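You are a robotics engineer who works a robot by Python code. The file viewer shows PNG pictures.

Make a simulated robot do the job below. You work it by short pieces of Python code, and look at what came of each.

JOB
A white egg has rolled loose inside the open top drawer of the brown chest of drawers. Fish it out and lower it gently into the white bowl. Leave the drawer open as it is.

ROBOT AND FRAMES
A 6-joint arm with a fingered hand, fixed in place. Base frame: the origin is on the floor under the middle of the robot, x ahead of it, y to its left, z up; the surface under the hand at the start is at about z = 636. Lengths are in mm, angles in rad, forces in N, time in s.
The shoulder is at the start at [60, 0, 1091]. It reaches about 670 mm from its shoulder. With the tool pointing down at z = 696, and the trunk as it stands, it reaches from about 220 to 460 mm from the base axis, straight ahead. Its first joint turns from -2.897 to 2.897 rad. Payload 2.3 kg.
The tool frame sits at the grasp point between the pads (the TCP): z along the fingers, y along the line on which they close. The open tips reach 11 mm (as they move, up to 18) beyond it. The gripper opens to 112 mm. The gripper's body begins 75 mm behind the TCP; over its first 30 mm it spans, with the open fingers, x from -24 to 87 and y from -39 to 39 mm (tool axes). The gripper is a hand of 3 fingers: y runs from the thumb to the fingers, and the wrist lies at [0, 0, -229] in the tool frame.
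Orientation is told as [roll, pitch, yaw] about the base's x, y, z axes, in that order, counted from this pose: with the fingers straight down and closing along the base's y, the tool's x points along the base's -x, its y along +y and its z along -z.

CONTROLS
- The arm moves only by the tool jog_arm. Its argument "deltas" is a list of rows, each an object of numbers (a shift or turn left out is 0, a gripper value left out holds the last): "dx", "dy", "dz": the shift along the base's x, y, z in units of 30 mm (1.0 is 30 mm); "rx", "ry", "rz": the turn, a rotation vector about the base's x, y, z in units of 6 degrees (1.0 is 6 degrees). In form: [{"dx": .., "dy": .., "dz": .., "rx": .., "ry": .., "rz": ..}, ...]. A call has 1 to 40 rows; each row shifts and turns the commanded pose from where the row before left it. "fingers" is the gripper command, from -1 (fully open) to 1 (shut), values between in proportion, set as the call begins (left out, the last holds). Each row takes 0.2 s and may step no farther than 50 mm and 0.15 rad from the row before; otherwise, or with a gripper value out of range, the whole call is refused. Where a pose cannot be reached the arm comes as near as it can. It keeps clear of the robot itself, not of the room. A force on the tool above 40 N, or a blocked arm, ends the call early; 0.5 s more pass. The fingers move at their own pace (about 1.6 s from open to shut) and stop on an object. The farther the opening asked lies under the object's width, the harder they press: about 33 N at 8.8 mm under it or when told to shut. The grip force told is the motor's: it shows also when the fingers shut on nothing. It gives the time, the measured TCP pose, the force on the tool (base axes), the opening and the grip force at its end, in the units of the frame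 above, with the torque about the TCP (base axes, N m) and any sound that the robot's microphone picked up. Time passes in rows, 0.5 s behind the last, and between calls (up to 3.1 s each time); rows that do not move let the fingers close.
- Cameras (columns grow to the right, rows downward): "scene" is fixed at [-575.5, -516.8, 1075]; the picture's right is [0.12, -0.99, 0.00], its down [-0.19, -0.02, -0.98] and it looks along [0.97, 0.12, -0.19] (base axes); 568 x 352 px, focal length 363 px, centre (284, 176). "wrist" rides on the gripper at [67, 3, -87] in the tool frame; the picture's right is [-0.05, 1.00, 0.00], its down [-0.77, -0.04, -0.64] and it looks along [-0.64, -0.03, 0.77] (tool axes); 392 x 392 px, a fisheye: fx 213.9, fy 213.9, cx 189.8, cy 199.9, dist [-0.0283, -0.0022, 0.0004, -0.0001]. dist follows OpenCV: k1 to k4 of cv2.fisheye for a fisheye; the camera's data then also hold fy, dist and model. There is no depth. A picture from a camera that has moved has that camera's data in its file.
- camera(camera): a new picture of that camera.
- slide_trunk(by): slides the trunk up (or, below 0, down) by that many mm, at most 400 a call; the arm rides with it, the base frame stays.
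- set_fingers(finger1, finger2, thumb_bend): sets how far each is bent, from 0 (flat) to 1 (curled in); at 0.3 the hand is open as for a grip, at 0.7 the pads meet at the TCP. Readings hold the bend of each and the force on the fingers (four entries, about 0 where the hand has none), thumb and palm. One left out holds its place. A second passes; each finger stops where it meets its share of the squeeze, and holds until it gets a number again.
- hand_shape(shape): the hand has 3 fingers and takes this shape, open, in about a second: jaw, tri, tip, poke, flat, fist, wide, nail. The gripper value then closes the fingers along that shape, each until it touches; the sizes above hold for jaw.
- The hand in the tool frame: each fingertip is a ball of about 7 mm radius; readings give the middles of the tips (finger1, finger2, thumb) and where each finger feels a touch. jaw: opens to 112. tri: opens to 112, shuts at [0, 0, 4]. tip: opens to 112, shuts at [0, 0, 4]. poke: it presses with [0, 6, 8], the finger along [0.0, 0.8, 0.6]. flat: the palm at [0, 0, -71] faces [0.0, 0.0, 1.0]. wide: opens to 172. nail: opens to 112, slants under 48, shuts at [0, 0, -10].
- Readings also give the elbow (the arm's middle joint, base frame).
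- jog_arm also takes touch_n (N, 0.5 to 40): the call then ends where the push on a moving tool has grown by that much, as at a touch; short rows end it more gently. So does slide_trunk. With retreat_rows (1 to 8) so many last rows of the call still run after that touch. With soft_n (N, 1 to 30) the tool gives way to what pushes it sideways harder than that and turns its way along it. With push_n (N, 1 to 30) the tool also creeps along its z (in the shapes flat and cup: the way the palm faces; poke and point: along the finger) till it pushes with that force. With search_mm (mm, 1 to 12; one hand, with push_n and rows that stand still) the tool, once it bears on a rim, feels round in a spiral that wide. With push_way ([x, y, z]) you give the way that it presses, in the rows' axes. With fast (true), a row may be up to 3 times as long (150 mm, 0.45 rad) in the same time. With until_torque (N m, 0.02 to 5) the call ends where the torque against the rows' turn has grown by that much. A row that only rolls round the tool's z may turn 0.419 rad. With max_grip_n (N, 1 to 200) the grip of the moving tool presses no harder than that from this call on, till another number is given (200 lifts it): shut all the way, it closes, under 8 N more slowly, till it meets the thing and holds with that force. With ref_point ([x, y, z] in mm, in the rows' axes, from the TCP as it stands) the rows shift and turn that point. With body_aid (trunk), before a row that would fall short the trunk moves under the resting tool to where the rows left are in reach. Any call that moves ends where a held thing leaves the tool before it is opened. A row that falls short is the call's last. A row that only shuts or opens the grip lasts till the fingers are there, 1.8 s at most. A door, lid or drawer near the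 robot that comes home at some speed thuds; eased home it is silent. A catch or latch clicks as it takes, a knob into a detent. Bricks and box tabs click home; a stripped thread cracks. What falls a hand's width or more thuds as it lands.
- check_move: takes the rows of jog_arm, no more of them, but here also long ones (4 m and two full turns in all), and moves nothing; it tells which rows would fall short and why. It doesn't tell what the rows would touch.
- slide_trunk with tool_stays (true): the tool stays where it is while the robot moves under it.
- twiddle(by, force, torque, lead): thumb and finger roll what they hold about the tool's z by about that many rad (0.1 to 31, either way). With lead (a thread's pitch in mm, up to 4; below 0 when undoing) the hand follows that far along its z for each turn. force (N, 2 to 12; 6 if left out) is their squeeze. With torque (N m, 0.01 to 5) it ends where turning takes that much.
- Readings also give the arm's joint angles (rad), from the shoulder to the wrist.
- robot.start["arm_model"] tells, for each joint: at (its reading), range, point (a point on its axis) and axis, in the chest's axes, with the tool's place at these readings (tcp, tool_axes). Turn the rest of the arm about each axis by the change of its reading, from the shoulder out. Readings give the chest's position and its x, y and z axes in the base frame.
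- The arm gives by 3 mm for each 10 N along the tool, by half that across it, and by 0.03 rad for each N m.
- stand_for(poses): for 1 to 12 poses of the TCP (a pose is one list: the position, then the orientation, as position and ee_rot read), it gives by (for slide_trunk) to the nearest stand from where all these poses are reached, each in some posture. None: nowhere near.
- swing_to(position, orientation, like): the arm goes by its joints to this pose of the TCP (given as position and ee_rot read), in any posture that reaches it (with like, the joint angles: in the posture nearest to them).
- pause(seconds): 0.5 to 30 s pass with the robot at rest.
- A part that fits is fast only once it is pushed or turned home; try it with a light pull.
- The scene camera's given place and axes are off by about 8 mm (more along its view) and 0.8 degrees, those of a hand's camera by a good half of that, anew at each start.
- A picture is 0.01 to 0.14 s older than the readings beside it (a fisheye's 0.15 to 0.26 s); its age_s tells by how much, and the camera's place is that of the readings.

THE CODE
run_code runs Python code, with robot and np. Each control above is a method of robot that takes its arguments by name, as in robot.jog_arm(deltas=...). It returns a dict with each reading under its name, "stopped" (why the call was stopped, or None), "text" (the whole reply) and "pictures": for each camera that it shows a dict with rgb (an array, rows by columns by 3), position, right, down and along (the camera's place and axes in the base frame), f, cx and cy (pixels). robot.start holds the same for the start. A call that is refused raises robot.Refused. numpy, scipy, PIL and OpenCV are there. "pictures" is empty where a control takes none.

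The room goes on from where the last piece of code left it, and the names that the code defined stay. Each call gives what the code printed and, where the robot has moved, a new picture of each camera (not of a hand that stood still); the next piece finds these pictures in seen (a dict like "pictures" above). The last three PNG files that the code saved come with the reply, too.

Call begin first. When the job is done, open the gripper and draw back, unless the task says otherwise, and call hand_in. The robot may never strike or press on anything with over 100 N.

Request:
begin()

```text
The code runs in /workdir/runs/start0.
t: 0.0
position: [22.3, -286.3, 1179.0]
ee_rot: [-0.003, -0.004, 0.0]
wrist_force: [-0.5, 0.5, 0.0]
moment: [0.0, -0.01, -0.01]
grip_width: 112.2
grip_force: 0.1
shape: jaw
bend: [0.3, 0.3, 0.3]
finger forces: [0.0, 0.1, 0.1, 0.0, 0.1, 0.0]
fingertips: [[10.3, 62.2, 4.6], [-9.9, 62.2, 4.8], [-0.7, -63.5, 3.9]]
joint angles: [1.696, 0.356, 0.0, 0.801, -1.082, 2.623, 1.934]
elbow: [46.3, -106.4, 1296.7]
trunk travel left (down, up): [-446.0, 144.0]
chest position: [-2.0, -0.2, 1091.5]
chest axes: [[1.0, 0.0004, 0.0013], [-0.0004, 1.0, -0.0003], [-0.0013, 0.0003, 1.0]]
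at 0 s; pictures: scene, wrist
```

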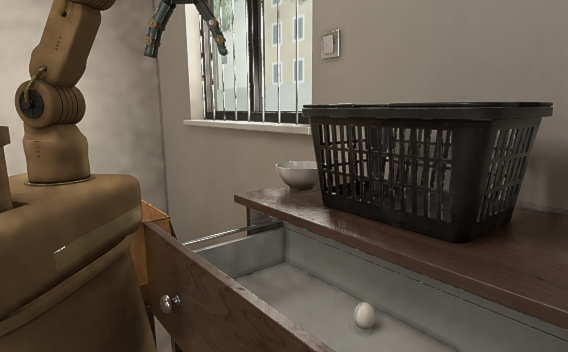

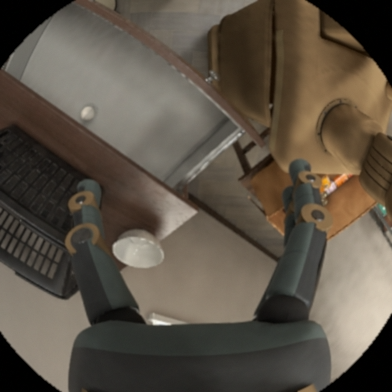

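```python
import numpy as np, cv2
from PIL import Image
s=robot.start
for k,v in s.items():
    if k!='pictures': print(k,v)
for c,p in s['pictures'].items():
    print(c,{k:v for k,v in p.items() if k!='rgb'})
    im=Image.fromarray(p['rgb'])
    im.resize((im.width*3,im.height*3),Image.BICUBIC).save(f'{c}0.png')
```

```text
stopped None
text t: 0.0
position: [22.3, -286.3, 1179.0]
ee_rot: [-0.003, -0.004, 0.0]
wrist_force: [-0.5, 0.5, 0.0]
moment: [0.0, -0.01, -0.01]
grip_width: 112.2
grip_force: 0.1
shape: jaw
bend: [0.3, 0.3, 0.3]
finger forces: [0.0, 0.1, 0.1, 0.0, 0.1, 0.0]
fingertips: [[10.3, 62.2, 4.6], [-9.9, 62.2, 4.8], [-0.7, -63.5, 3.9]]
joint angles: [1.696, 0.356, 0.0, 0.801, -1.082, 2.623, 1.934]
elbow: [46.3, -106.4, 1296.7]
trunk travel left (down, up): [-446.0, 144.0]
chest position: [-2.0, -0.2, 1091.5]
chest axes: [[1.0, 0.0004, 0.0013], [-0.0004, 1.0, -0.0003], [-0.0013, 0.0003, 1.0]]
t 0.0
position [22.3, -286.3, 1179.0]
ee_rot [-0.003, -0.004, 0.0]
wrist_force [-0.5, 0.5, 0.0]
moment [0.0, -0.01, -0.01]
grip_width 112.2
grip_force 0.1
shape jaw
bend [0.3, 0.3, 0.3]
finger forces [0.0, 0.1, 0.1, 0.0, 0.1, 0.0]
fingertips [[10.3, 62.2, 4.6], [-9.9, 62.2, 4.8], [-0.7, -63.5, 3.9]]
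joint angles [1.696, 0.356, 0.0, 0.801, -1.082, 2.623, 1.934]
elbow [46.3, -106.4, 1296.7]
trunk travel left (down, up) [-446.0, 144.0]
chest position [-2.0, -0.2, 1091.5]
chest axes [[1.0, 0.0004, 0.0013], [-0.0004, 1.0, -0.0003], [-0.0013, 0.0003, 1.0]]
arm_model {'at': [1.69646, 0.3557, 0.0, 0.80198, -1.08245, 2.62253, 1.9333], 'range': [[-2.86234, 2.86234], [-1.46608, 2.05949], [0.0, 0.0], [0.03491, 2.56563], [-2.86234, 2.86234], [-2.86234, 2.86234], [-3.00197, 3.00197]], 'point': [[61.3, -0.2, -141.2], [61.5, -0.3, 0.0], [58.6, -24.0, 64.4], [48.2, -107.3, 204.0], [42.0, -156.8, 258.6], [25.6, -287.3, 316.3], [25.6, -287.3, 246.3]], 'axis': [[-0.0013, 0.0003, -1.0], [0.9921, -0.1254, -0.0014], [0.0, 0.0, 0.0], [0.9921, -0.1254, -0.0014], [-0.1143, -0.9088, 0.4014], [0.3065, -0.8099, -0.5002], [-0.0011, -0.0004, -1.0]], 'slides': [False, False, False, False, False, False, False], 'tcp': [25.4, -287.4, 87.6], 'tool_axes': [[-1.0, 0.0, 0.0011], [0.0, 1.0, -0.0004], [-0.0011, -0.0004, -1.0]]}
scene {'position': array([-575.5, -516.8, 1075. ]), 'right': array([ 0.1249, -0.9922,  0.    ]), 'down': array([-0.1926, -0.0243, -0.981 ]), 'along': array([ 0.9733,  0.1226, -0.1941]), 'f': 362.6, 'cx': 284.0, 'cy': 176.0, 'age_s': 0.125}
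wrist {'position': array([ -44.4, -284. , 1265.1]), 'right': array([ 4.580e-02,  9.989e-01, -6.000e-04]), 'down': array([ 0.7694, -0.0349,  0.6379]), 'along': array([ 0.6372, -0.0296, -0.7702]), 'f': 213.9, 'cx': 189.8, 'cy': 199.9, 'fy': 213.9, 'dist': array([-0.0283, -0.0022,  0.0004, -0.0001]), 'model': 'fisheye', 'age_s': 0.235}
at 0 s; pictures: scene0.png, wrist0.png
```

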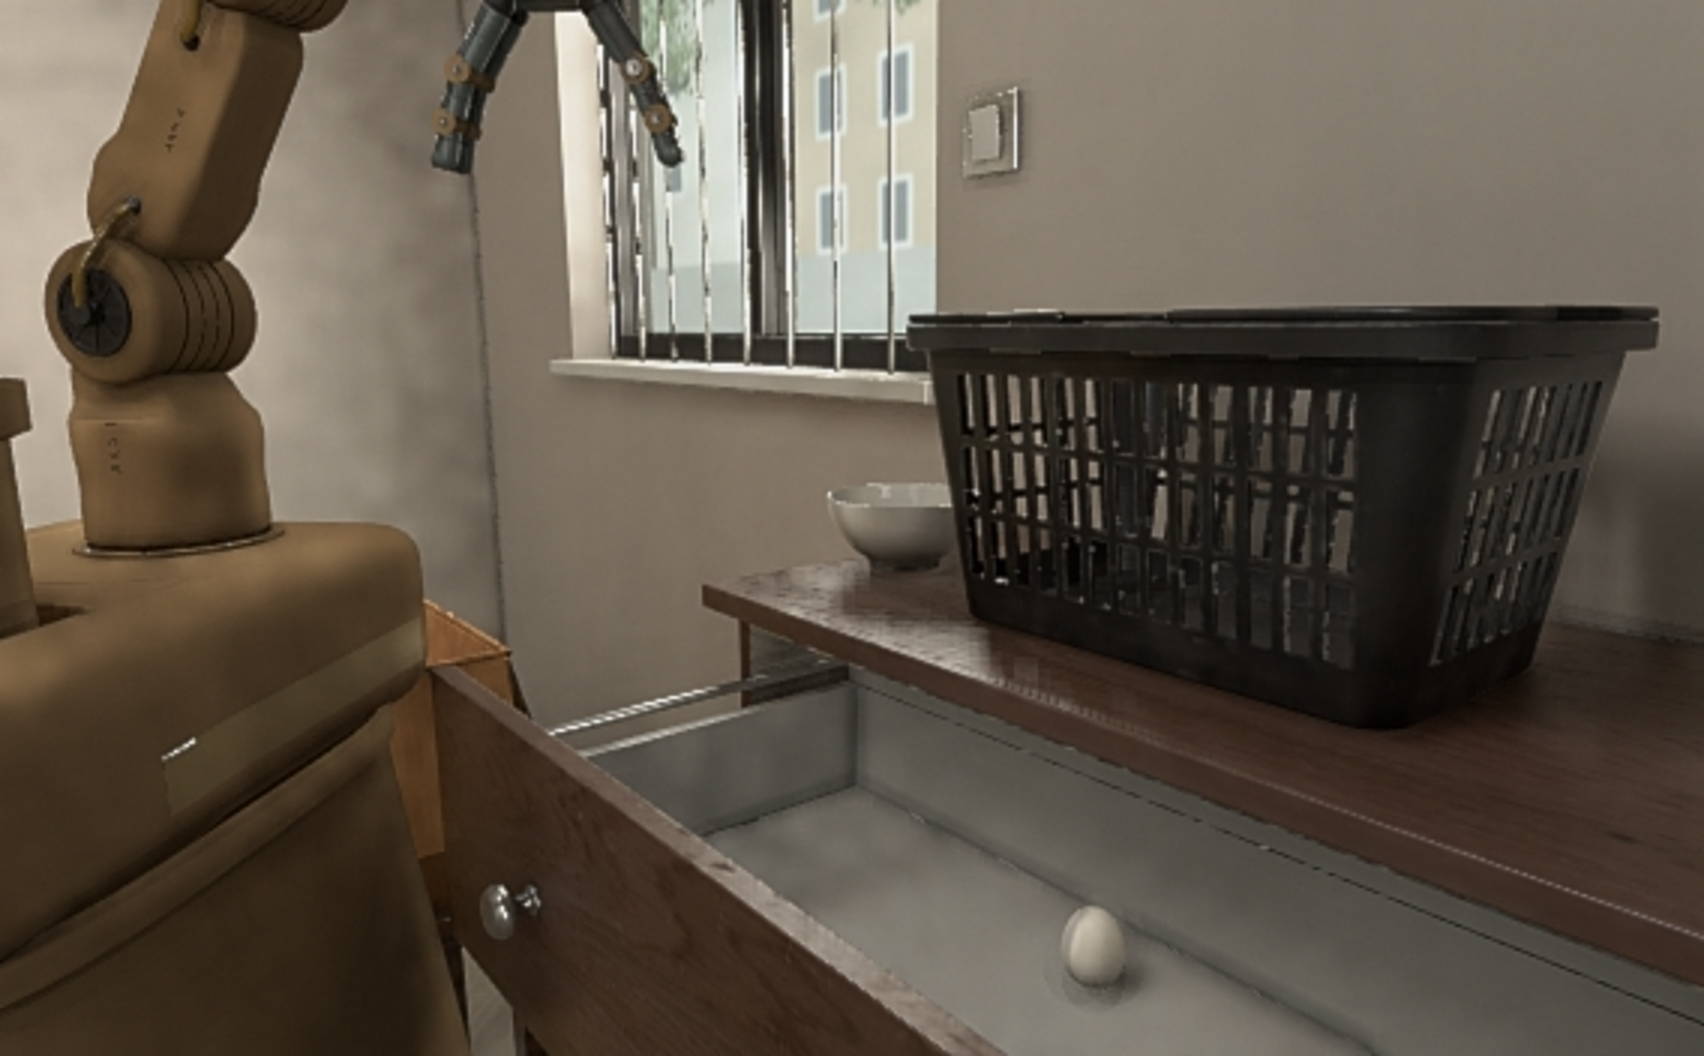

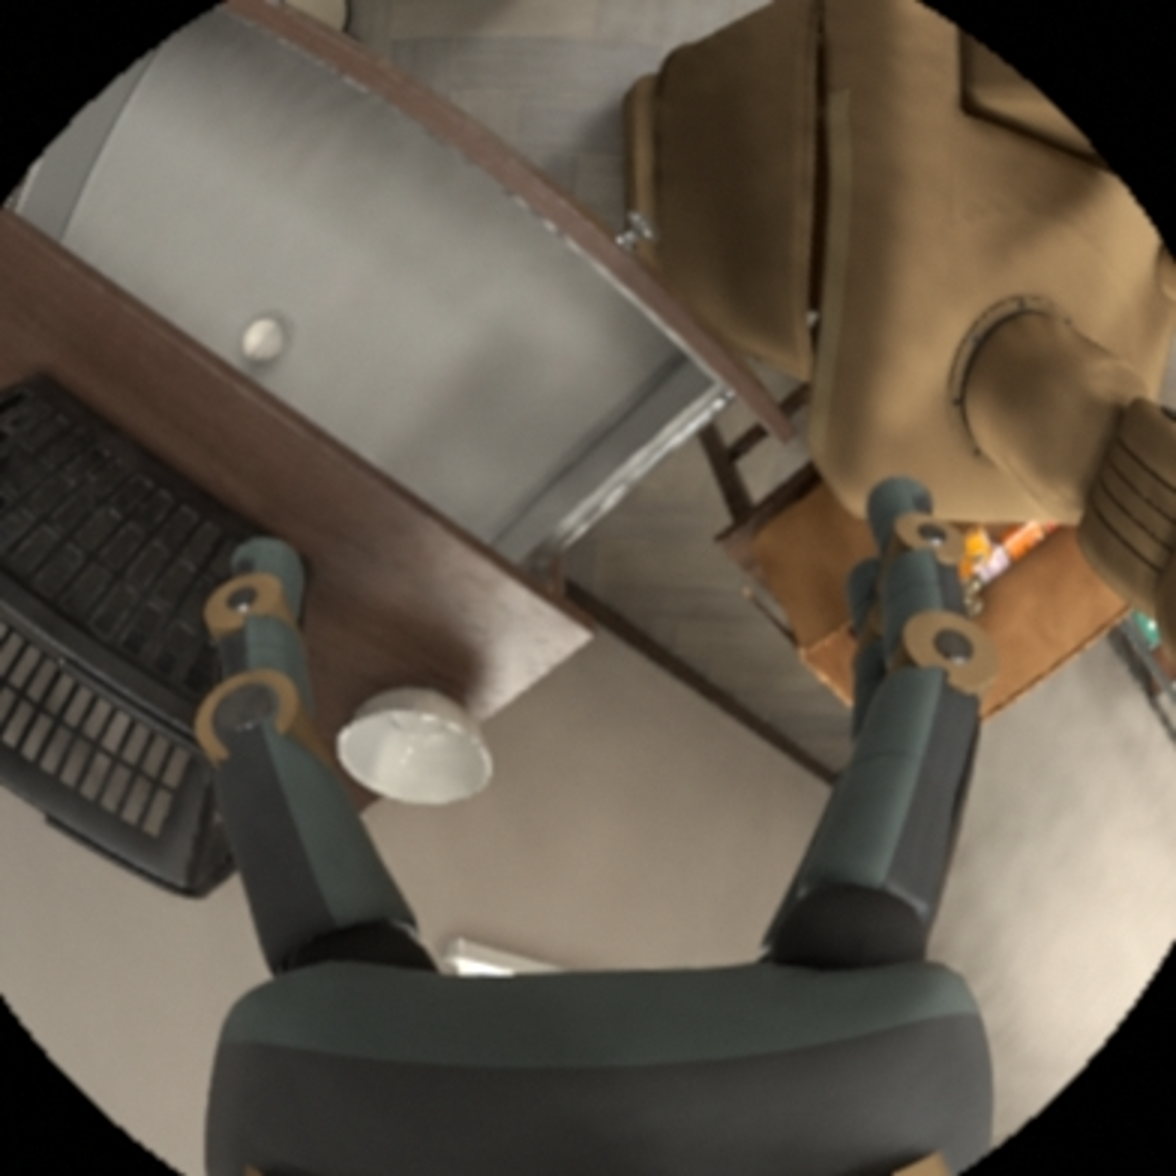

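```python
def ray(p,u,v):
    if p.get('model')=='fisheye':
        K=np.array([[p['f'],0,p['cx']],[0,p['fy'],p['cy']],[0,0,1.]])
        x=(u-p['cx'])/p['f']; y=(v-p['cy'])/p['fy']
        td=np.hypot(x,y); th=td; k=p['dist']
        for _ in range(20):
            th=td/(1+k[0]*th**2+k[1]*th**4+k[2]*th**6+k[3]*th**8)
        d=np.array([np.sin(th)*x/max(td,1e-9),np.sin(th)*y/max(td,1e-9),np.cos(th)])
    else:
        d=np.array([(u-p['cx'])/p['f'],(v-p['cy'])/p['f'],1.]); d/=np.linalg.norm(d)
    w=d[0]*np.array(p['right'])+d[1]*np.array(p['down'])+d[2]*np.array(p['along'])
    return np.array(p['position'],float), w/np.linalg.norm(w)
def proj(p,X):
    r=np.array(X,float)-p['position']
    d=np.array([r@p['right'],r@p['down'],r@p['along']])
    if p.get('model')=='fisheye':
        rr=np.hypot(d[0],d[1]); th=np.arctan2(rr,d[2]); k=p['dist']
        td=th*(1+k[0]*th**2+k[1]*th**4+k[2]*th**6+k[3]*th**8)
        return np.array([p['cx']+p['f']*td*d[0]/rr,p['cy']+p['fy']*td*d[1]/rr])
    return np.array([p['cx']+p['f']*d[0]/d[2],p['cy']+p['f']*d[1]/d[2]])
def tri(*rays):
    A=np.zeros((3,3));b=np.zeros(3)
    for o,d in rays:
        M=np.eye(3)-np.outer(d,d);A+=M;b+=M@o
    X=np.linalg.solve(A,b)
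    return X.round(1),[round(float(np.linalg.norm(np.cross(X-o,d))),1) for o,d in rays]
def onz(r,z):
    o,d=r; return (o+d*(z-o[2])/d[2]).round(1)
S0=s['pictures']['scene'];W0=s['pictures']['wrist']
def r3(p,u,v,k=3): return ray(p,(u+.5)/k-.5,(v+.5)/k-.5)
for n,a,b in [('egg',(1094,945),(262,339)),('topcorner',(704,587),(594,634)),('bowlrim',(900,495),(415,756)),('frontcorner',(432,667),(792,437)),('knob',(498,911),(640,227)),('fingertip',(451,165),(897,500)),('thumb',(672,157),(266,560))]:
    print(n,tri(r3(S0,*a),r3(W0,*b)))
```

```text
egg (array([  87.8, -597.2,  671.1]), [5.1, 5.1])
topcorner (array([ 344.4, -274.1,  838.2]), [7.5, 7.5])
bowlrim (array([ 418.8, -442.3,  915.2]), [8.5, 8.5])
frontcorner (array([ 164.9, -110.4,  813.4]), [6.7, 6.7])
knob (array([  12.4, -224.6,  710. ]), [4.9, 4.9])
fingertip (array([  21.1, -217. , 1155.9]), [0.5, 0.5])
thumb (array([  23.9, -347. , 1161.4]), [5.4, 5.4])
at 0 s; pictures: none, as the robot has not moved
```

```python
for z in (838,850):
    print('top edge wrist',z,[onz(r3(W0,*a),z) for a in [(594,634),(300,420),(5,210),(483,720),(365,806)]])
    print('top edge scene',z,[onz(r3(S0,*a),z) for a in [(704,587),(1100,720),(1700,925),(860,560)]])
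    print('basket bottom scene',[onz(r3(S0,*a),z) for a in [(972,612),(1380,727),(1530,665)]])
    print('basket bottom wrist',[onz(r3(W0,*a),z) for a in [(40,375),(300,565)]])
print('drawer front wrist',[onz(r3(W0,*a),815) for a in [(792,437),(520,160),(270,0),(770,437),(500,180),(225,5)]])
print('drawer front scene',[onz(r3(S0,*a),815) for a in [(432,667),(700,865),(950,1055),(455,667),(1000,1055)]])
print('floor scene',[onz(r3(S0,*a),640) for a in [(856,785),(700,835),(1375,1050)]])
print('floor wrist',[onz(r3(W0,*a),640) for a in [(65,240),(160,50),(490,540),(680,355)]])
```

```text
top edge wrist 838 [array([ 349. , -280.9,  838. ]), array([ 121.6, -497.4,  838. ]), array([-137.3, -754.4,  838. ]), array([ 466.6, -399.1,  838. ]), array([ 645.9, -585.4,  838. ])]
top edge scene 838 [array([ 334.3, -269.4,  838. ]), array([  50.6, -586. ,  838. ]), array([-145.4, -800.1,  838. ]), array([ 458.3, -393.5,  838. ])]
basket bottom scene [array([ 281.3, -506. ,  838. ]), array([  59.7, -747.3,  838. ]), array([ 192.9, -889.4,  838. ])]
basket bottom wrist [array([  27.4, -759.4,  838. ]), array([ 257.3, -536.9,  838. ])]
top edge wrist 850 [array([ 337.9, -281. ,  850. ]), array([ 116.9, -491.5,  850. ]), array([-134.7, -741.1,  850. ]), array([ 452.2, -395.9,  850. ]), array([ 626.5, -576.9,  850. ])]
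top edge scene 850 [array([ 288.2, -281.9,  850. ]), array([  18.9, -582.5,  850. ]), array([-167.1, -785.7,  850. ]), array([ 406. , -399.7,  850. ])]
basket bottom scene [array([ 237.9, -506.6,  850. ]), array([  27.5, -735.7,  850. ]), array([ 154. , -870.5,  850. ])]
basket bottom wrist [array([  25.3, -746.1,  850. ]), array([ 248.8, -529.8,  850. ])]
drawer front wrist [array([ 166.9, -117.3,  815. ]), array([ -48.8, -317.2,  815. ]), array([-216.2, -482.8,  815. ]), array([ 167.3, -136. ,  815. ]), array([ -35.4, -331.3,  815. ]), array([-227. , -519.3,  815. ])]
drawer front scene [array([ 159.5, -105.8,  815. ]), array([-106.7, -383.6,  815. ]), array([-228.8, -508.1,  815. ]), array([ 161.7, -123. ,  815. ]), array([-226.6, -525.8,  815. ])]
floor scene [array([ 374.7, -400. ,  640. ]), array([ 258.8, -280.5,  640. ]), array([  41., -756.,  640.])]
floor wrist [array([ -97. , -869.2,  640. ]), array([-275.8, -693.3,  640. ]), array([ 375.3, -398.8,  640. ]), array([ 156. , -182.7,  640. ])]
at 0 s; pictures: none, as the robot has not moved
```

```python
from scipy.spatial.transform import Rotation as Rot
R0=np.diag([-1.,1,-1])
def Rof(e): return Rot.from_euler('xyz',e).as_matrix()@R0
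def eof(R): return Rot.from_matrix(R@R0.T).as_euler('xyz')
am=s['arm_model']
def fk(q,chest=(-2,-0.2,1091.5)):
    T=np.eye(4);pts=[]
    for i in range(7):
        p=np.array(am['point'][i]);a=np.array(am['axis'][i])
        pts.append((T@np.r_[p,1])[:3]+chest)
        if np.linalg.norm(a)>0:
            Rm=Rot.from_rotvec(a/np.linalg.norm(a)*(q[i]-am['at'][i])).as_matrix()
            M=np.eye(4);M[:3,:3]=Rm;M[:3,3]=p-Rm@p;T=T@M
    return (T@np.r_[am['tcp'],1])[:3]+chest, T[:3,:3]@np.array(am['tool_axes']).T, np.array(pts)
def tool(az,tilt,roll=0):
    # az: heading of fingers (deg), tilt from vertical; roll 0: camera on the under side, 180: on the upper side
    a,t=np.radians([az,tilt]);h=np.array([np.cos(a),np.sin(a),0])
    z=h*np.sin(t)+np.array([0,0,-np.cos(t)]);x=-h*np.cos(t)+np.array([0,0,-np.sin(t)])
    R=np.c_[x,np.cross(z,x),z]
    return R@Rot.from_rotvec([0,0,np.radians(roll)]).as_matrix()
egg=np.array([88,-597,662.])
for az in (-90,-75,-60,-45):
  for tilt in (40,50,60):
    for roll in (0,180):
        R=tool(az,tilt,roll)
        try:
            r=robot.stand_for(poses=[list(egg)+list(eof(R))])
            print(az,tilt,roll,r['text'][:200])
        except Exception as e: print(az,tilt,roll,e)
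```

```text
-90 40 0 by: None
-90 40 180 by: None
-90 50 0 by: None
-90 50 180 by: None
-90 60 0 by: -300.0
-90 60 180 by: -300.0
-75 40 0 by: None
-75 40 180 by: None
-75 50 0 by: None
-75 50 180 by: None
-75 60 0 by: -300.0
-75 60 180 by: -300.0
-60 40 0 by: None
-60 40 180 by: None
-60 50 0 by: None
-60 50 180 by: None
-60 60 0 by: None
-60 60 180 by: None
-45 40 0 by: None
-45 40 180 by: None
-45 50 0 by: None
-45 50 180 by: None
-45 60 0 by: None
-45 60 180 by: None
at 0 s; pictures: scene, wrist
```

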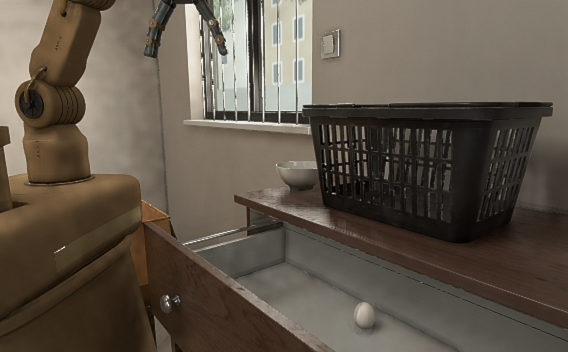

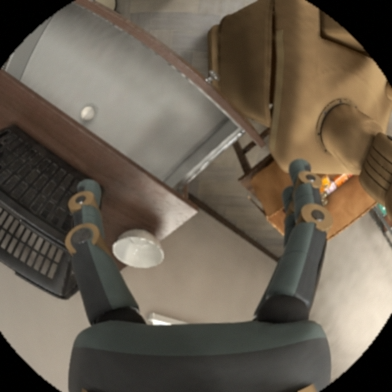

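```python
last=s
def pose(r=None):
    r=r or last
    return np.array(r['position'],float),Rof(r['ee_rot'])
def rows_to(p1,R1=None,step=25,astep=0.1,frm=None):
    p0,Ra=frm or pose()
    if R1 is None:R1=Ra
    dp=np.array(p1,float)-p0; rv=Rot.from_matrix(R1@Ra.T).as_rotvec()
    n=int(max(1,np.ceil(np.linalg.norm(dp)/step),np.ceil(np.linalg.norm(rv)/astep)))
    d=dp/n/30; w=np.degrees(rv)/n/6
    return [dict(dx=float(d[0]),dy=float(d[1]),dz=float(d[2]),rx=float(w[0]),ry=float(w[1]),rz=float(w[2])) for _ in range(n)]
def show(r):
    print({k:r.get(k) for k in ('t','stopped','position','ee_rot','wrist_force','grip_width','grip_force','joint angles','elbow','chest position')})
def go(p1,R1=None,step=25,astep=0.1,**kw):
    global last
    last=robot.jog_arm(deltas=rows_to(p1,R1,step,astep),**kw); show(last); return last
views={}
def snap(name,k=3,cam='wrist'):
    robot.pause(seconds=0.5)
    p=robot.camera(camera=cam)['pictures'][cam];views[name]=p
    im=Image.fromarray(p['rgb']);im.resize((im.width*k,im.height*k),Image.BICUBIC).save(f'{name}.png')
    return p
views['w0']=W0;views['s0']=S0
R1=Rof([0,0,-0.7])
print(robot.check_move(deltas=rows_to([-110,-280,1150],R1))['text'])
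go([-110,-280,1150],R1); snap('w1')
print(last['text'])
```

```text
every row is in reach
fingertips at the last pose, as now bent (base frame): [[-76.0, -227.0, 1145.0], [-61.0, -240.0, 1145.0], [-149.0, -329.0, 1146.0]]
{'t': 2.7, 'stopped': None, 'position': [-109.5, -280.5, 1150.8], 'ee_rot': [0.0, 0.001, -0.7], 'wrist_force': [0.5, 0.1, -0.6], 'grip_width': 112.2, 'grip_force': 0.1, 'joint angles': [2.108, 0.524, 0.0, 0.674, -1.014, 2.532, 2.293], 'elbow': [-12.4, -120.9, 1274.3], 'chest position': [-2.3, -0.3, 1091.5]}
t: 2.7
position: [-109.5, -280.5, 1150.8]
ee_rot: [0.0, 0.001, -0.7]
wrist_force: [0.5, 0.1, -0.6]
moment: [-0.01, -0.03, -0.01]
grip_width: 112.2
grip_force: 0.1
shape: jaw
bend: [0.3, 0.3, 0.3]
finger forces: [0.0, 0.0, 0.0, 0.0, 0.1, 0.0]
fingertips: [[10.3, 62.2, 4.6], [-9.9, 62.2, 4.8], [-0.7, -63.5, 3.9]]
joint angles: [2.108, 0.524, 0.0, 0.674, -1.014, 2.532, 2.293]
elbow: [-12.4, -120.9, 1274.3]
joints allow a turn about the tool's z of: [0.698, -5.236]
trunk travel left (down, up): [-446.0, 144.0]
chest position: [-2.3, -0.3, 1091.5]
chest axes: [[1.0, 0.0, 0.0016], [0.0, 1.0, -0.0002], [-0.0016, 0.0002, 1.0]]
at 3 s; pictures: scene, wrist, w1.png
```

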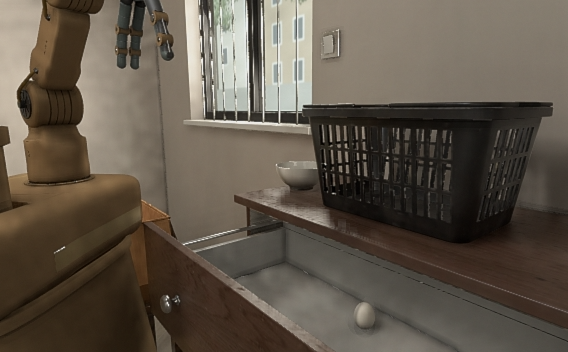

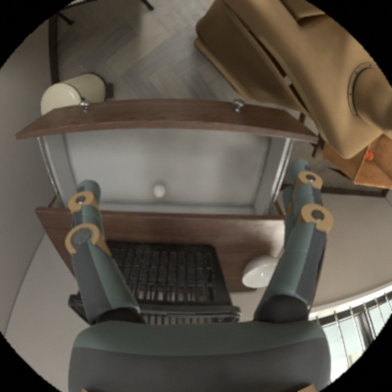

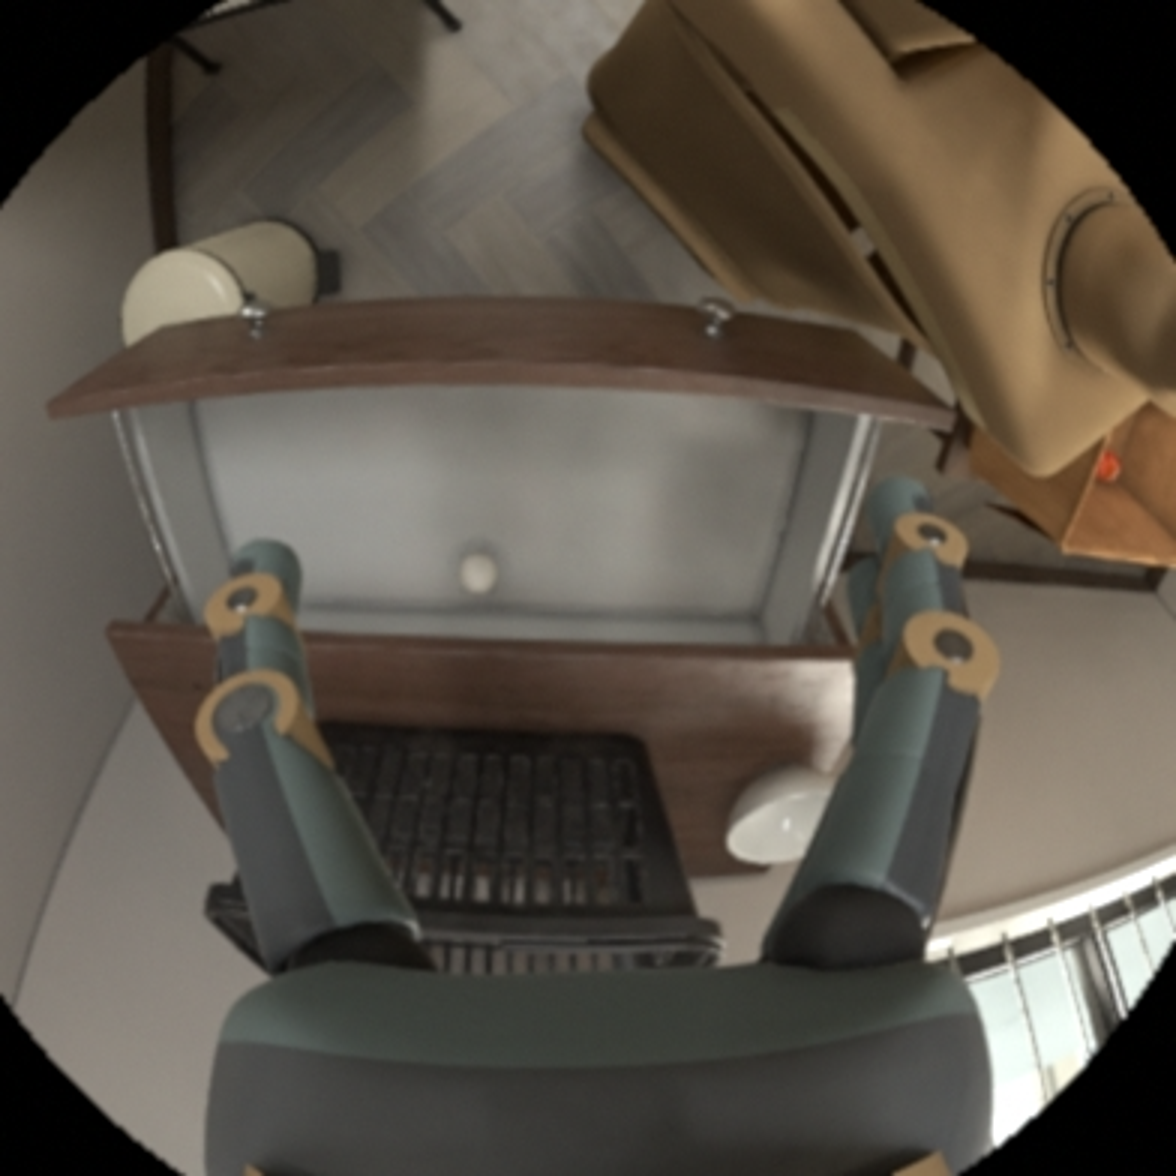

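```python
R1=Rof([0,0,-0.7])
go([60,-320,1150],R1); snap('w2')
R2=Rof([0,0,-1.3])
print(robot.check_move(deltas=rows_to([280,-240,1150],R2))['text'])
go([280,-240,1150],R2); snap('w3')
```

```text
{'t': 5.1, 'stopped': None, 'position': [60.1, -319.4, 1147.7], 'ee_rot': [0.0, 0.003, -0.7], 'wrist_force': [-1.1, 0.2, 0.6], 'grip_width': 112.2, 'grip_force': 0.1, 'joint angles': [1.562, 0.471, 0.0, 0.777, -0.939, 2.433, 2.915], 'elbow': [62.3, -134.1, 1279.6], 'chest position': [-1.8, -0.4, 1091.5]}
would fall short: row 1, 2, 3, 4, 5, 6, 7, 8, 9, 10 (row 1: joint 6 at its end (1 is at the shoulder); short by 6.0 mm and 0.017 rad; another posture of the arm reaches the last pose; with body_aid the robot looks for a place from which the rows are in reach)
fingertips at the last pose, as now bent (base frame): [[338.0, -215.0, 1146.0], [343.0, -234.0, 1146.0], [220.0, -258.0, 1147.0]]
{'t': 6.2, 'stopped': None, 'position': [76.3, -316.7, 1149.3], 'ee_rot': [0.004, 0.006, -0.739], 'wrist_force': [-0.8, -0.2, 0.8], 'grip_width': 112.2, 'grip_force': 0.0, 'joint angles': [1.517, 0.456, 0.0, 0.799, -0.937, 2.431, 3.002], 'elbow': [66.8, -130.9, 1285.0], 'chest position': [-1.8, -0.3, 1091.5]}
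at 7 s; pictures: scene, wrist, w2.png, w3.png
```

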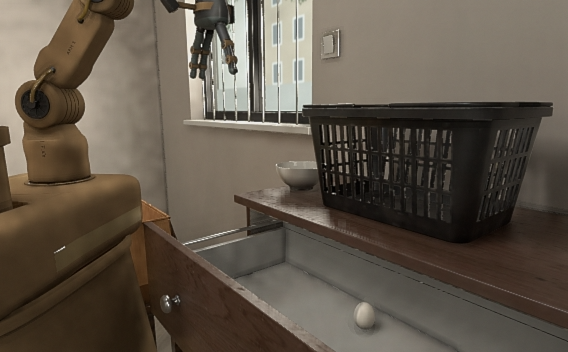

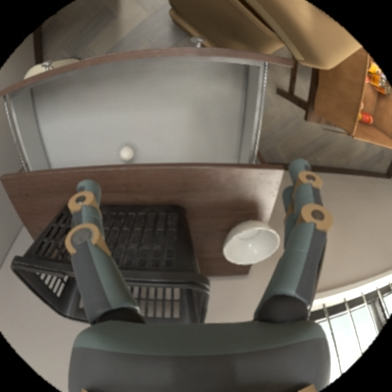

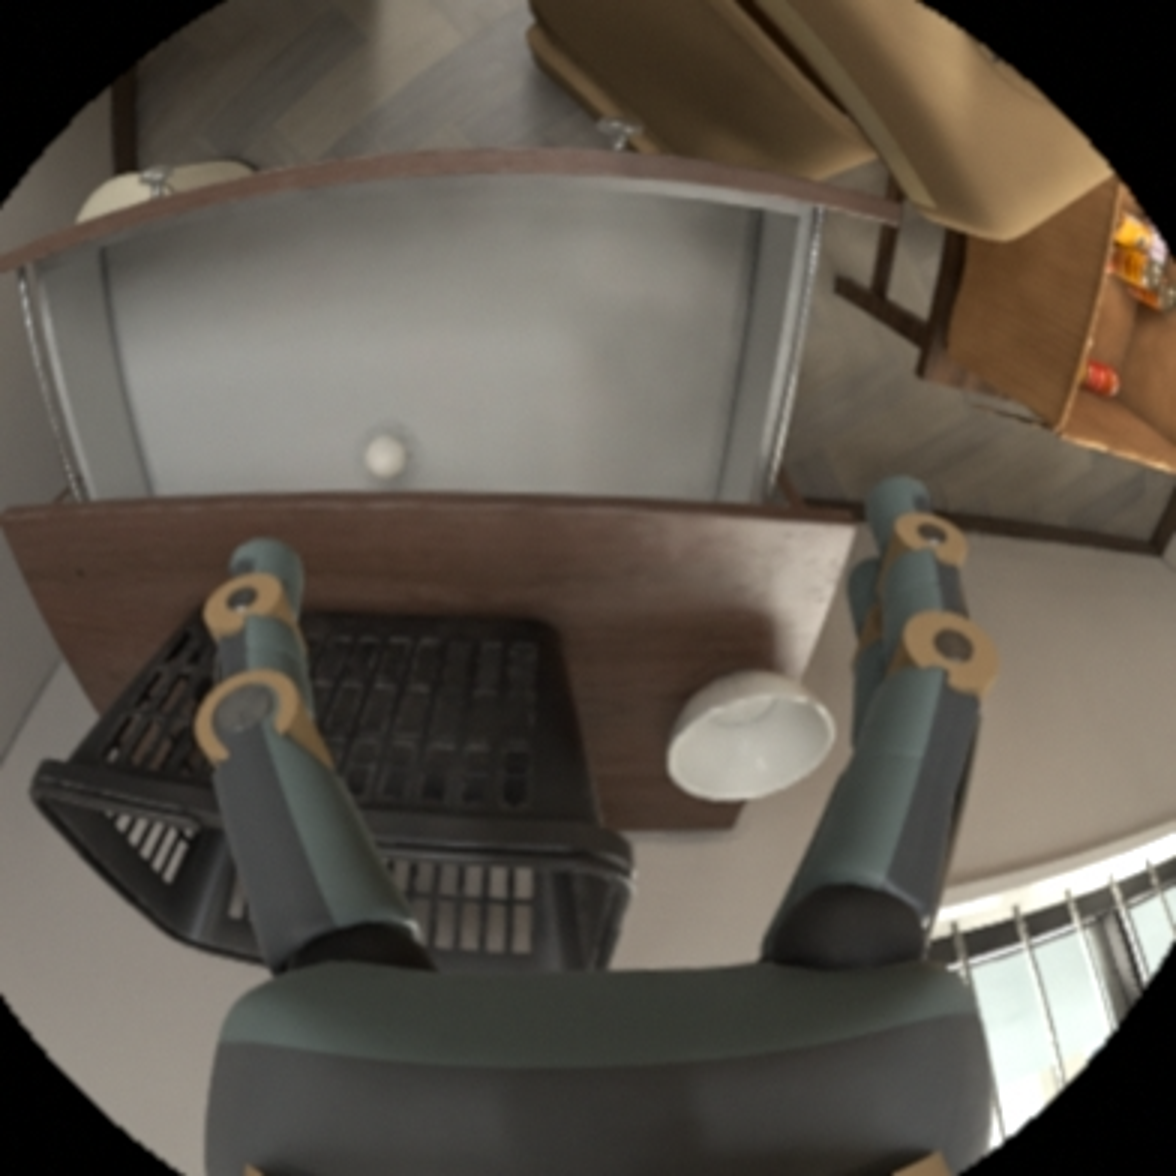

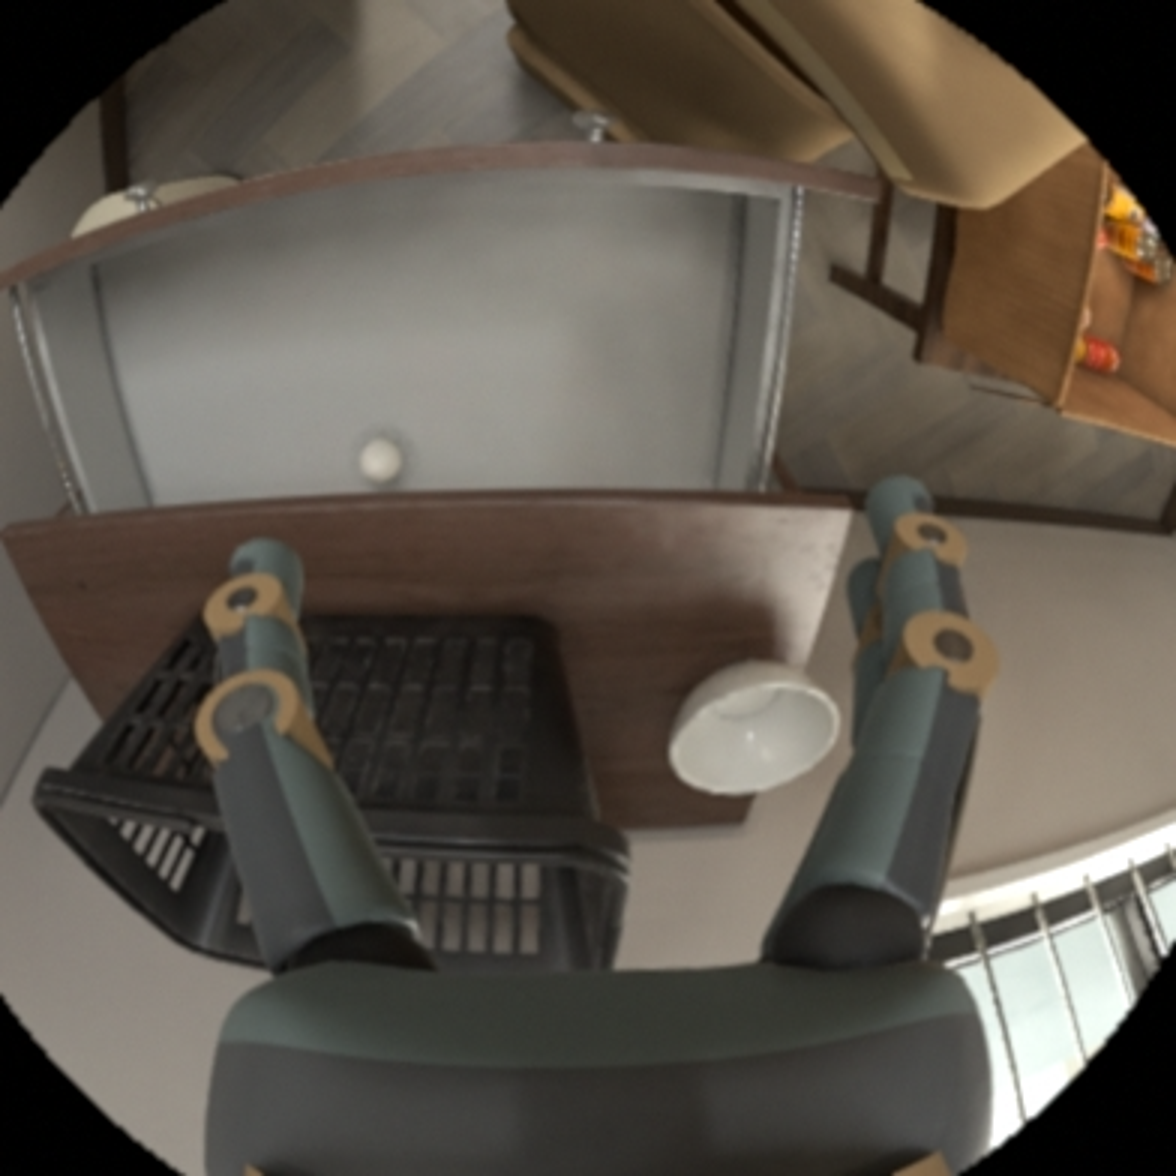

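```python
def cgo(p1,R1=None,step=25,astep=0.1,**kw):
    t=robot.check_move(deltas=rows_to(p1,R1,step,astep))['text']
    if not t.startswith('every row'):
        print('NOT MOVED',t);return None
    return go(p1,R1,step,astep,**kw)
cgo([100,-300,1150],Rof([0,0,0.3]))
cgo([270,-200,1150],Rof([0,0,1.0])); snap('w4')
cgo([280,-170,1150],Rof([0,0,2.3])); snap('w5')
```

```text
{'t': 9.2, 'stopped': None, 'position': [100.7, -297.3, 1151.9], 'ee_rot': [0.0, -0.004, 0.302], 'wrist_force': [0.8, -0.7, 0.2], 'grip_width': 112.2, 'grip_force': 0.2, 'joint angles': [1.433, 0.34, 0.0, 0.97, -0.85, 2.316, 2.126], 'elbow': [75.0, -103.1, 1296.5], 'chest position': [-1.7, -0.2, 1091.5]}
{'t': 11.4, 'stopped': None, 'position': [268.7, -199.6, 1147.8], 'ee_rot': [-0.004, 0.0, 0.996], 'wrist_force': [-0.4, -0.5, 0.2], 'grip_width': 112.2, 'grip_force': 0.0, 'joint angles': [0.761, 0.272, 0.0, 1.091, -0.792, 2.224, 2.162], 'elbow': [122.7, -59.3, 1300.8], 'chest position': [-1.6, 0.2, 1091.3]}
{'t': 15.0, 'stopped': None, 'position': [280.2, -170.5, 1153.3], 'ee_rot': [0.0, 0.003, 2.302], 'wrist_force': [0.1, -0.2, -0.6], 'grip_width': 112.2, 'grip_force': 0.1, 'joint angles': [0.656, 0.222, 0.0, 1.136, -0.798, 2.232, 0.958], 'elbow': [121.8, -45.1, 1306.9], 'chest position': [-1.5, 0.4, 1091.3]}
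at 16 s; pictures: scene, wrist, w4.png, w5.png
```

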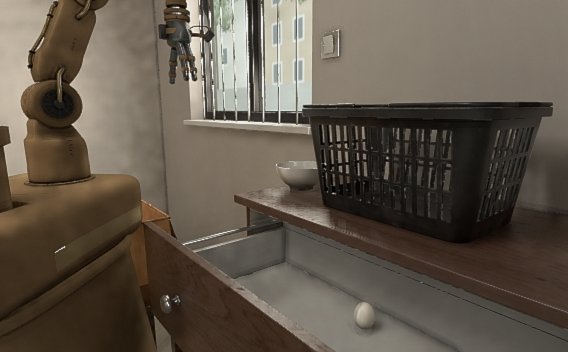

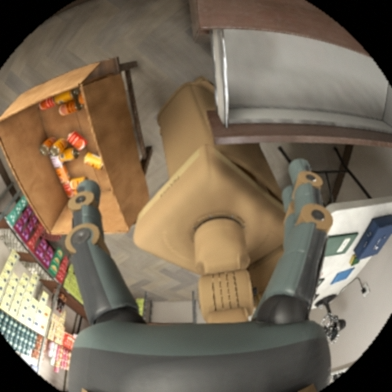

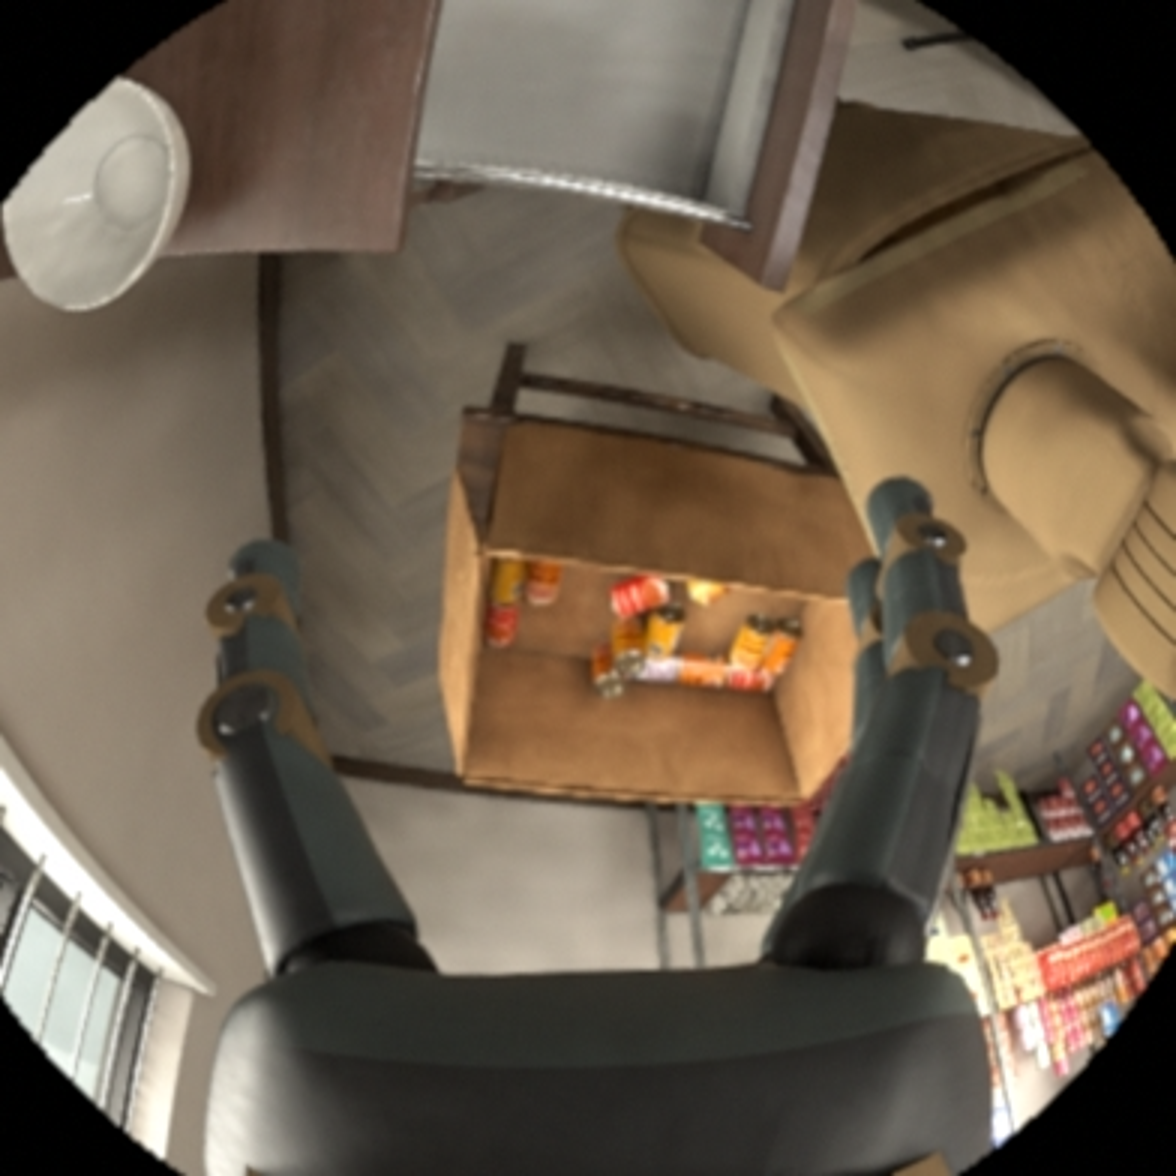

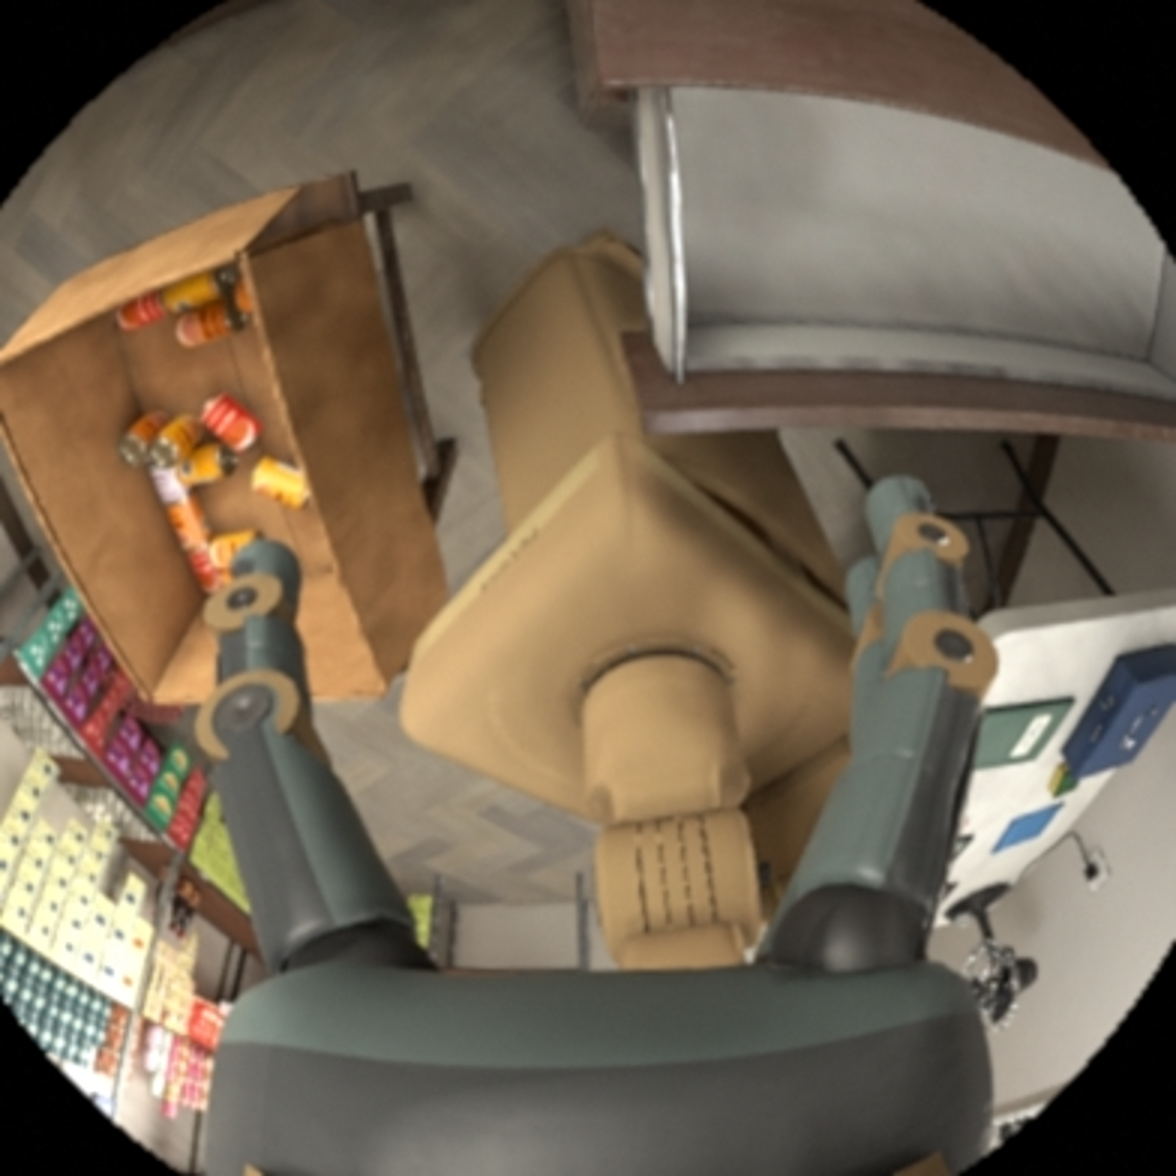

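```python
from scipy.optimize import least_squares
obs={
'egg':{'s0':(1094,945),'w0':(262,339),'w1':(478,574),'w2':(385,456),'w3':(380,460)},
'topc':{'s0':(704,587),'w0':(594,634),'w2':(855,523),'w3':(851,509),'w4':(399,250),'w5':(604,86)},
'topc2':{'w1':(107,632),'w2':(2,520),'w3':(4,537)},
'topback':{'w1':(766,872),'w2':(733,829),'w3':(745,824)},
'frontc':{'s0':(431,668),'w0':(793,437),'w4':(782,290),'w5':(648,431)},
'frontc_in':{'w0':(781,444),'w1':(947,429),'w2':(898,224),'w3':(877,199),'w4':(762,283),'w5':(645,412)},
'knob':{'s0':(500,911),'w0':(640,226),'w1':(714,308),'w2':(620,130),'w3':(592,121)},
'knob2':{'w1':(254,310),'w2':(155,177),'w3':(140,194)},
'floorc':{'s0':(856,785),'w1':(760,620)},
'trunkc':{'w4':(773,318),'w5':(618,436)},
'boxc':{'w2':(1060,428),'w3':(1060,405),'w4':(485,550),'w5':(243,254),'w0':(805,655)},
'leg':{'w2':(835,283),'w3':(831,272),'w4':(516,344),'w5':(410,192)},
}
def adj(p,w,t):
    q=dict(p);C=np.c_[p['right'],p['down'],p['along']]
    C2=C@Rot.from_rotvec(w).as_matrix()
    q['right'],q['down'],q['along']=C2.T;q['position']=p['position']+C@t
    return q
cal=np.zeros(12)
def V(n,c=None):
    c=cal if c is None else c
    p=views[n]
    return adj(p,c[0:3],c[3:6]) if p.get('model')=='fisheye' else adj(p,c[6:9],c[9:12])
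def bundle():
    global cal,P
    names=list(obs)
    X0=[tri(*[r3(views[v],*uv) for v,uv in obs[n].items()])[0] for n in names]
    def f(x):
        c=x[:12];res=list(c/np.array([.005]*3+[3]*3+[.009]*3+[6]*3))
        VV={v:V(v,c) for v in views}
        for i,n in enumerate(names):
            for v,uv in obs[n].items():
                res+=list((proj(VV[v],x[12+3*i:15+3*i])-((np.array(uv)+.5)/3-.5))/0.7)
        return np.array(res)
    r=least_squares(f,np.r_[np.zeros(12),np.ravel(X0)],loss='soft_l1',x_scale='jac')
    cal=r.x[:12];P={n:r.x[12+3*i:15+3*i] for i,n in enumerate(names)}
    print('cal',cal.round(4))
    for n in names: print(n,P[n].round(1),[round(float(np.linalg.norm(proj(V(v),P[n])-((np.array(uv)+.5)/3-.5))),1) for v,uv in obs[n].items()])
bundle()
```

```text
cal [-0.0028  0.008  -0.002   0.3671 -0.7623 -0.5474  0.0079  0.0071  0.0063
  1.2753 -0.0593 -0.3457]
egg [  94.1 -597.7  669.4] [0.2, 0.6, 0.4, 0.2, 0.5]
topc [ 342.3 -275.3  845.8] [0.3, 0.4, 0.2, 0.6, 0.5, 0.4]
topc2 [-212.8 -853.9  831.3] [0.2, 0.2, 0.2]
topback [ 695.6 -604.7  823.4] [0.2, 0.3, 0.1]
frontc [ 161.7 -113.1  823.4] [0.3, 1.0, 0.2, 0.1]
frontc_in [ 171.6 -122.2  820.1] [0.5, 0.6, 0.7, 0.4, 0.4, 0.3]
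knob [  14.8 -225.7  716.2] [0.2, 0.6, 1.5, 0.9, 0.3]
knob2 [-270.8 -511.4  702.4] [0.6, 0.2, 0.4]
floorc [ 396.9 -404.8  639.8] [0.1, 0.2]
trunkc [176.6 -98.  825.5] [0.5, 0.6]
boxc [508.3  -7.7 719. ] [0.6, 0.4, 0.2, 1.0, 0.6]
leg [537.3  -4.3 -42.8] [0.0, 0.0, 0.8, 0.9]
at 16 s; pictures: none, as the robot has not moved
```

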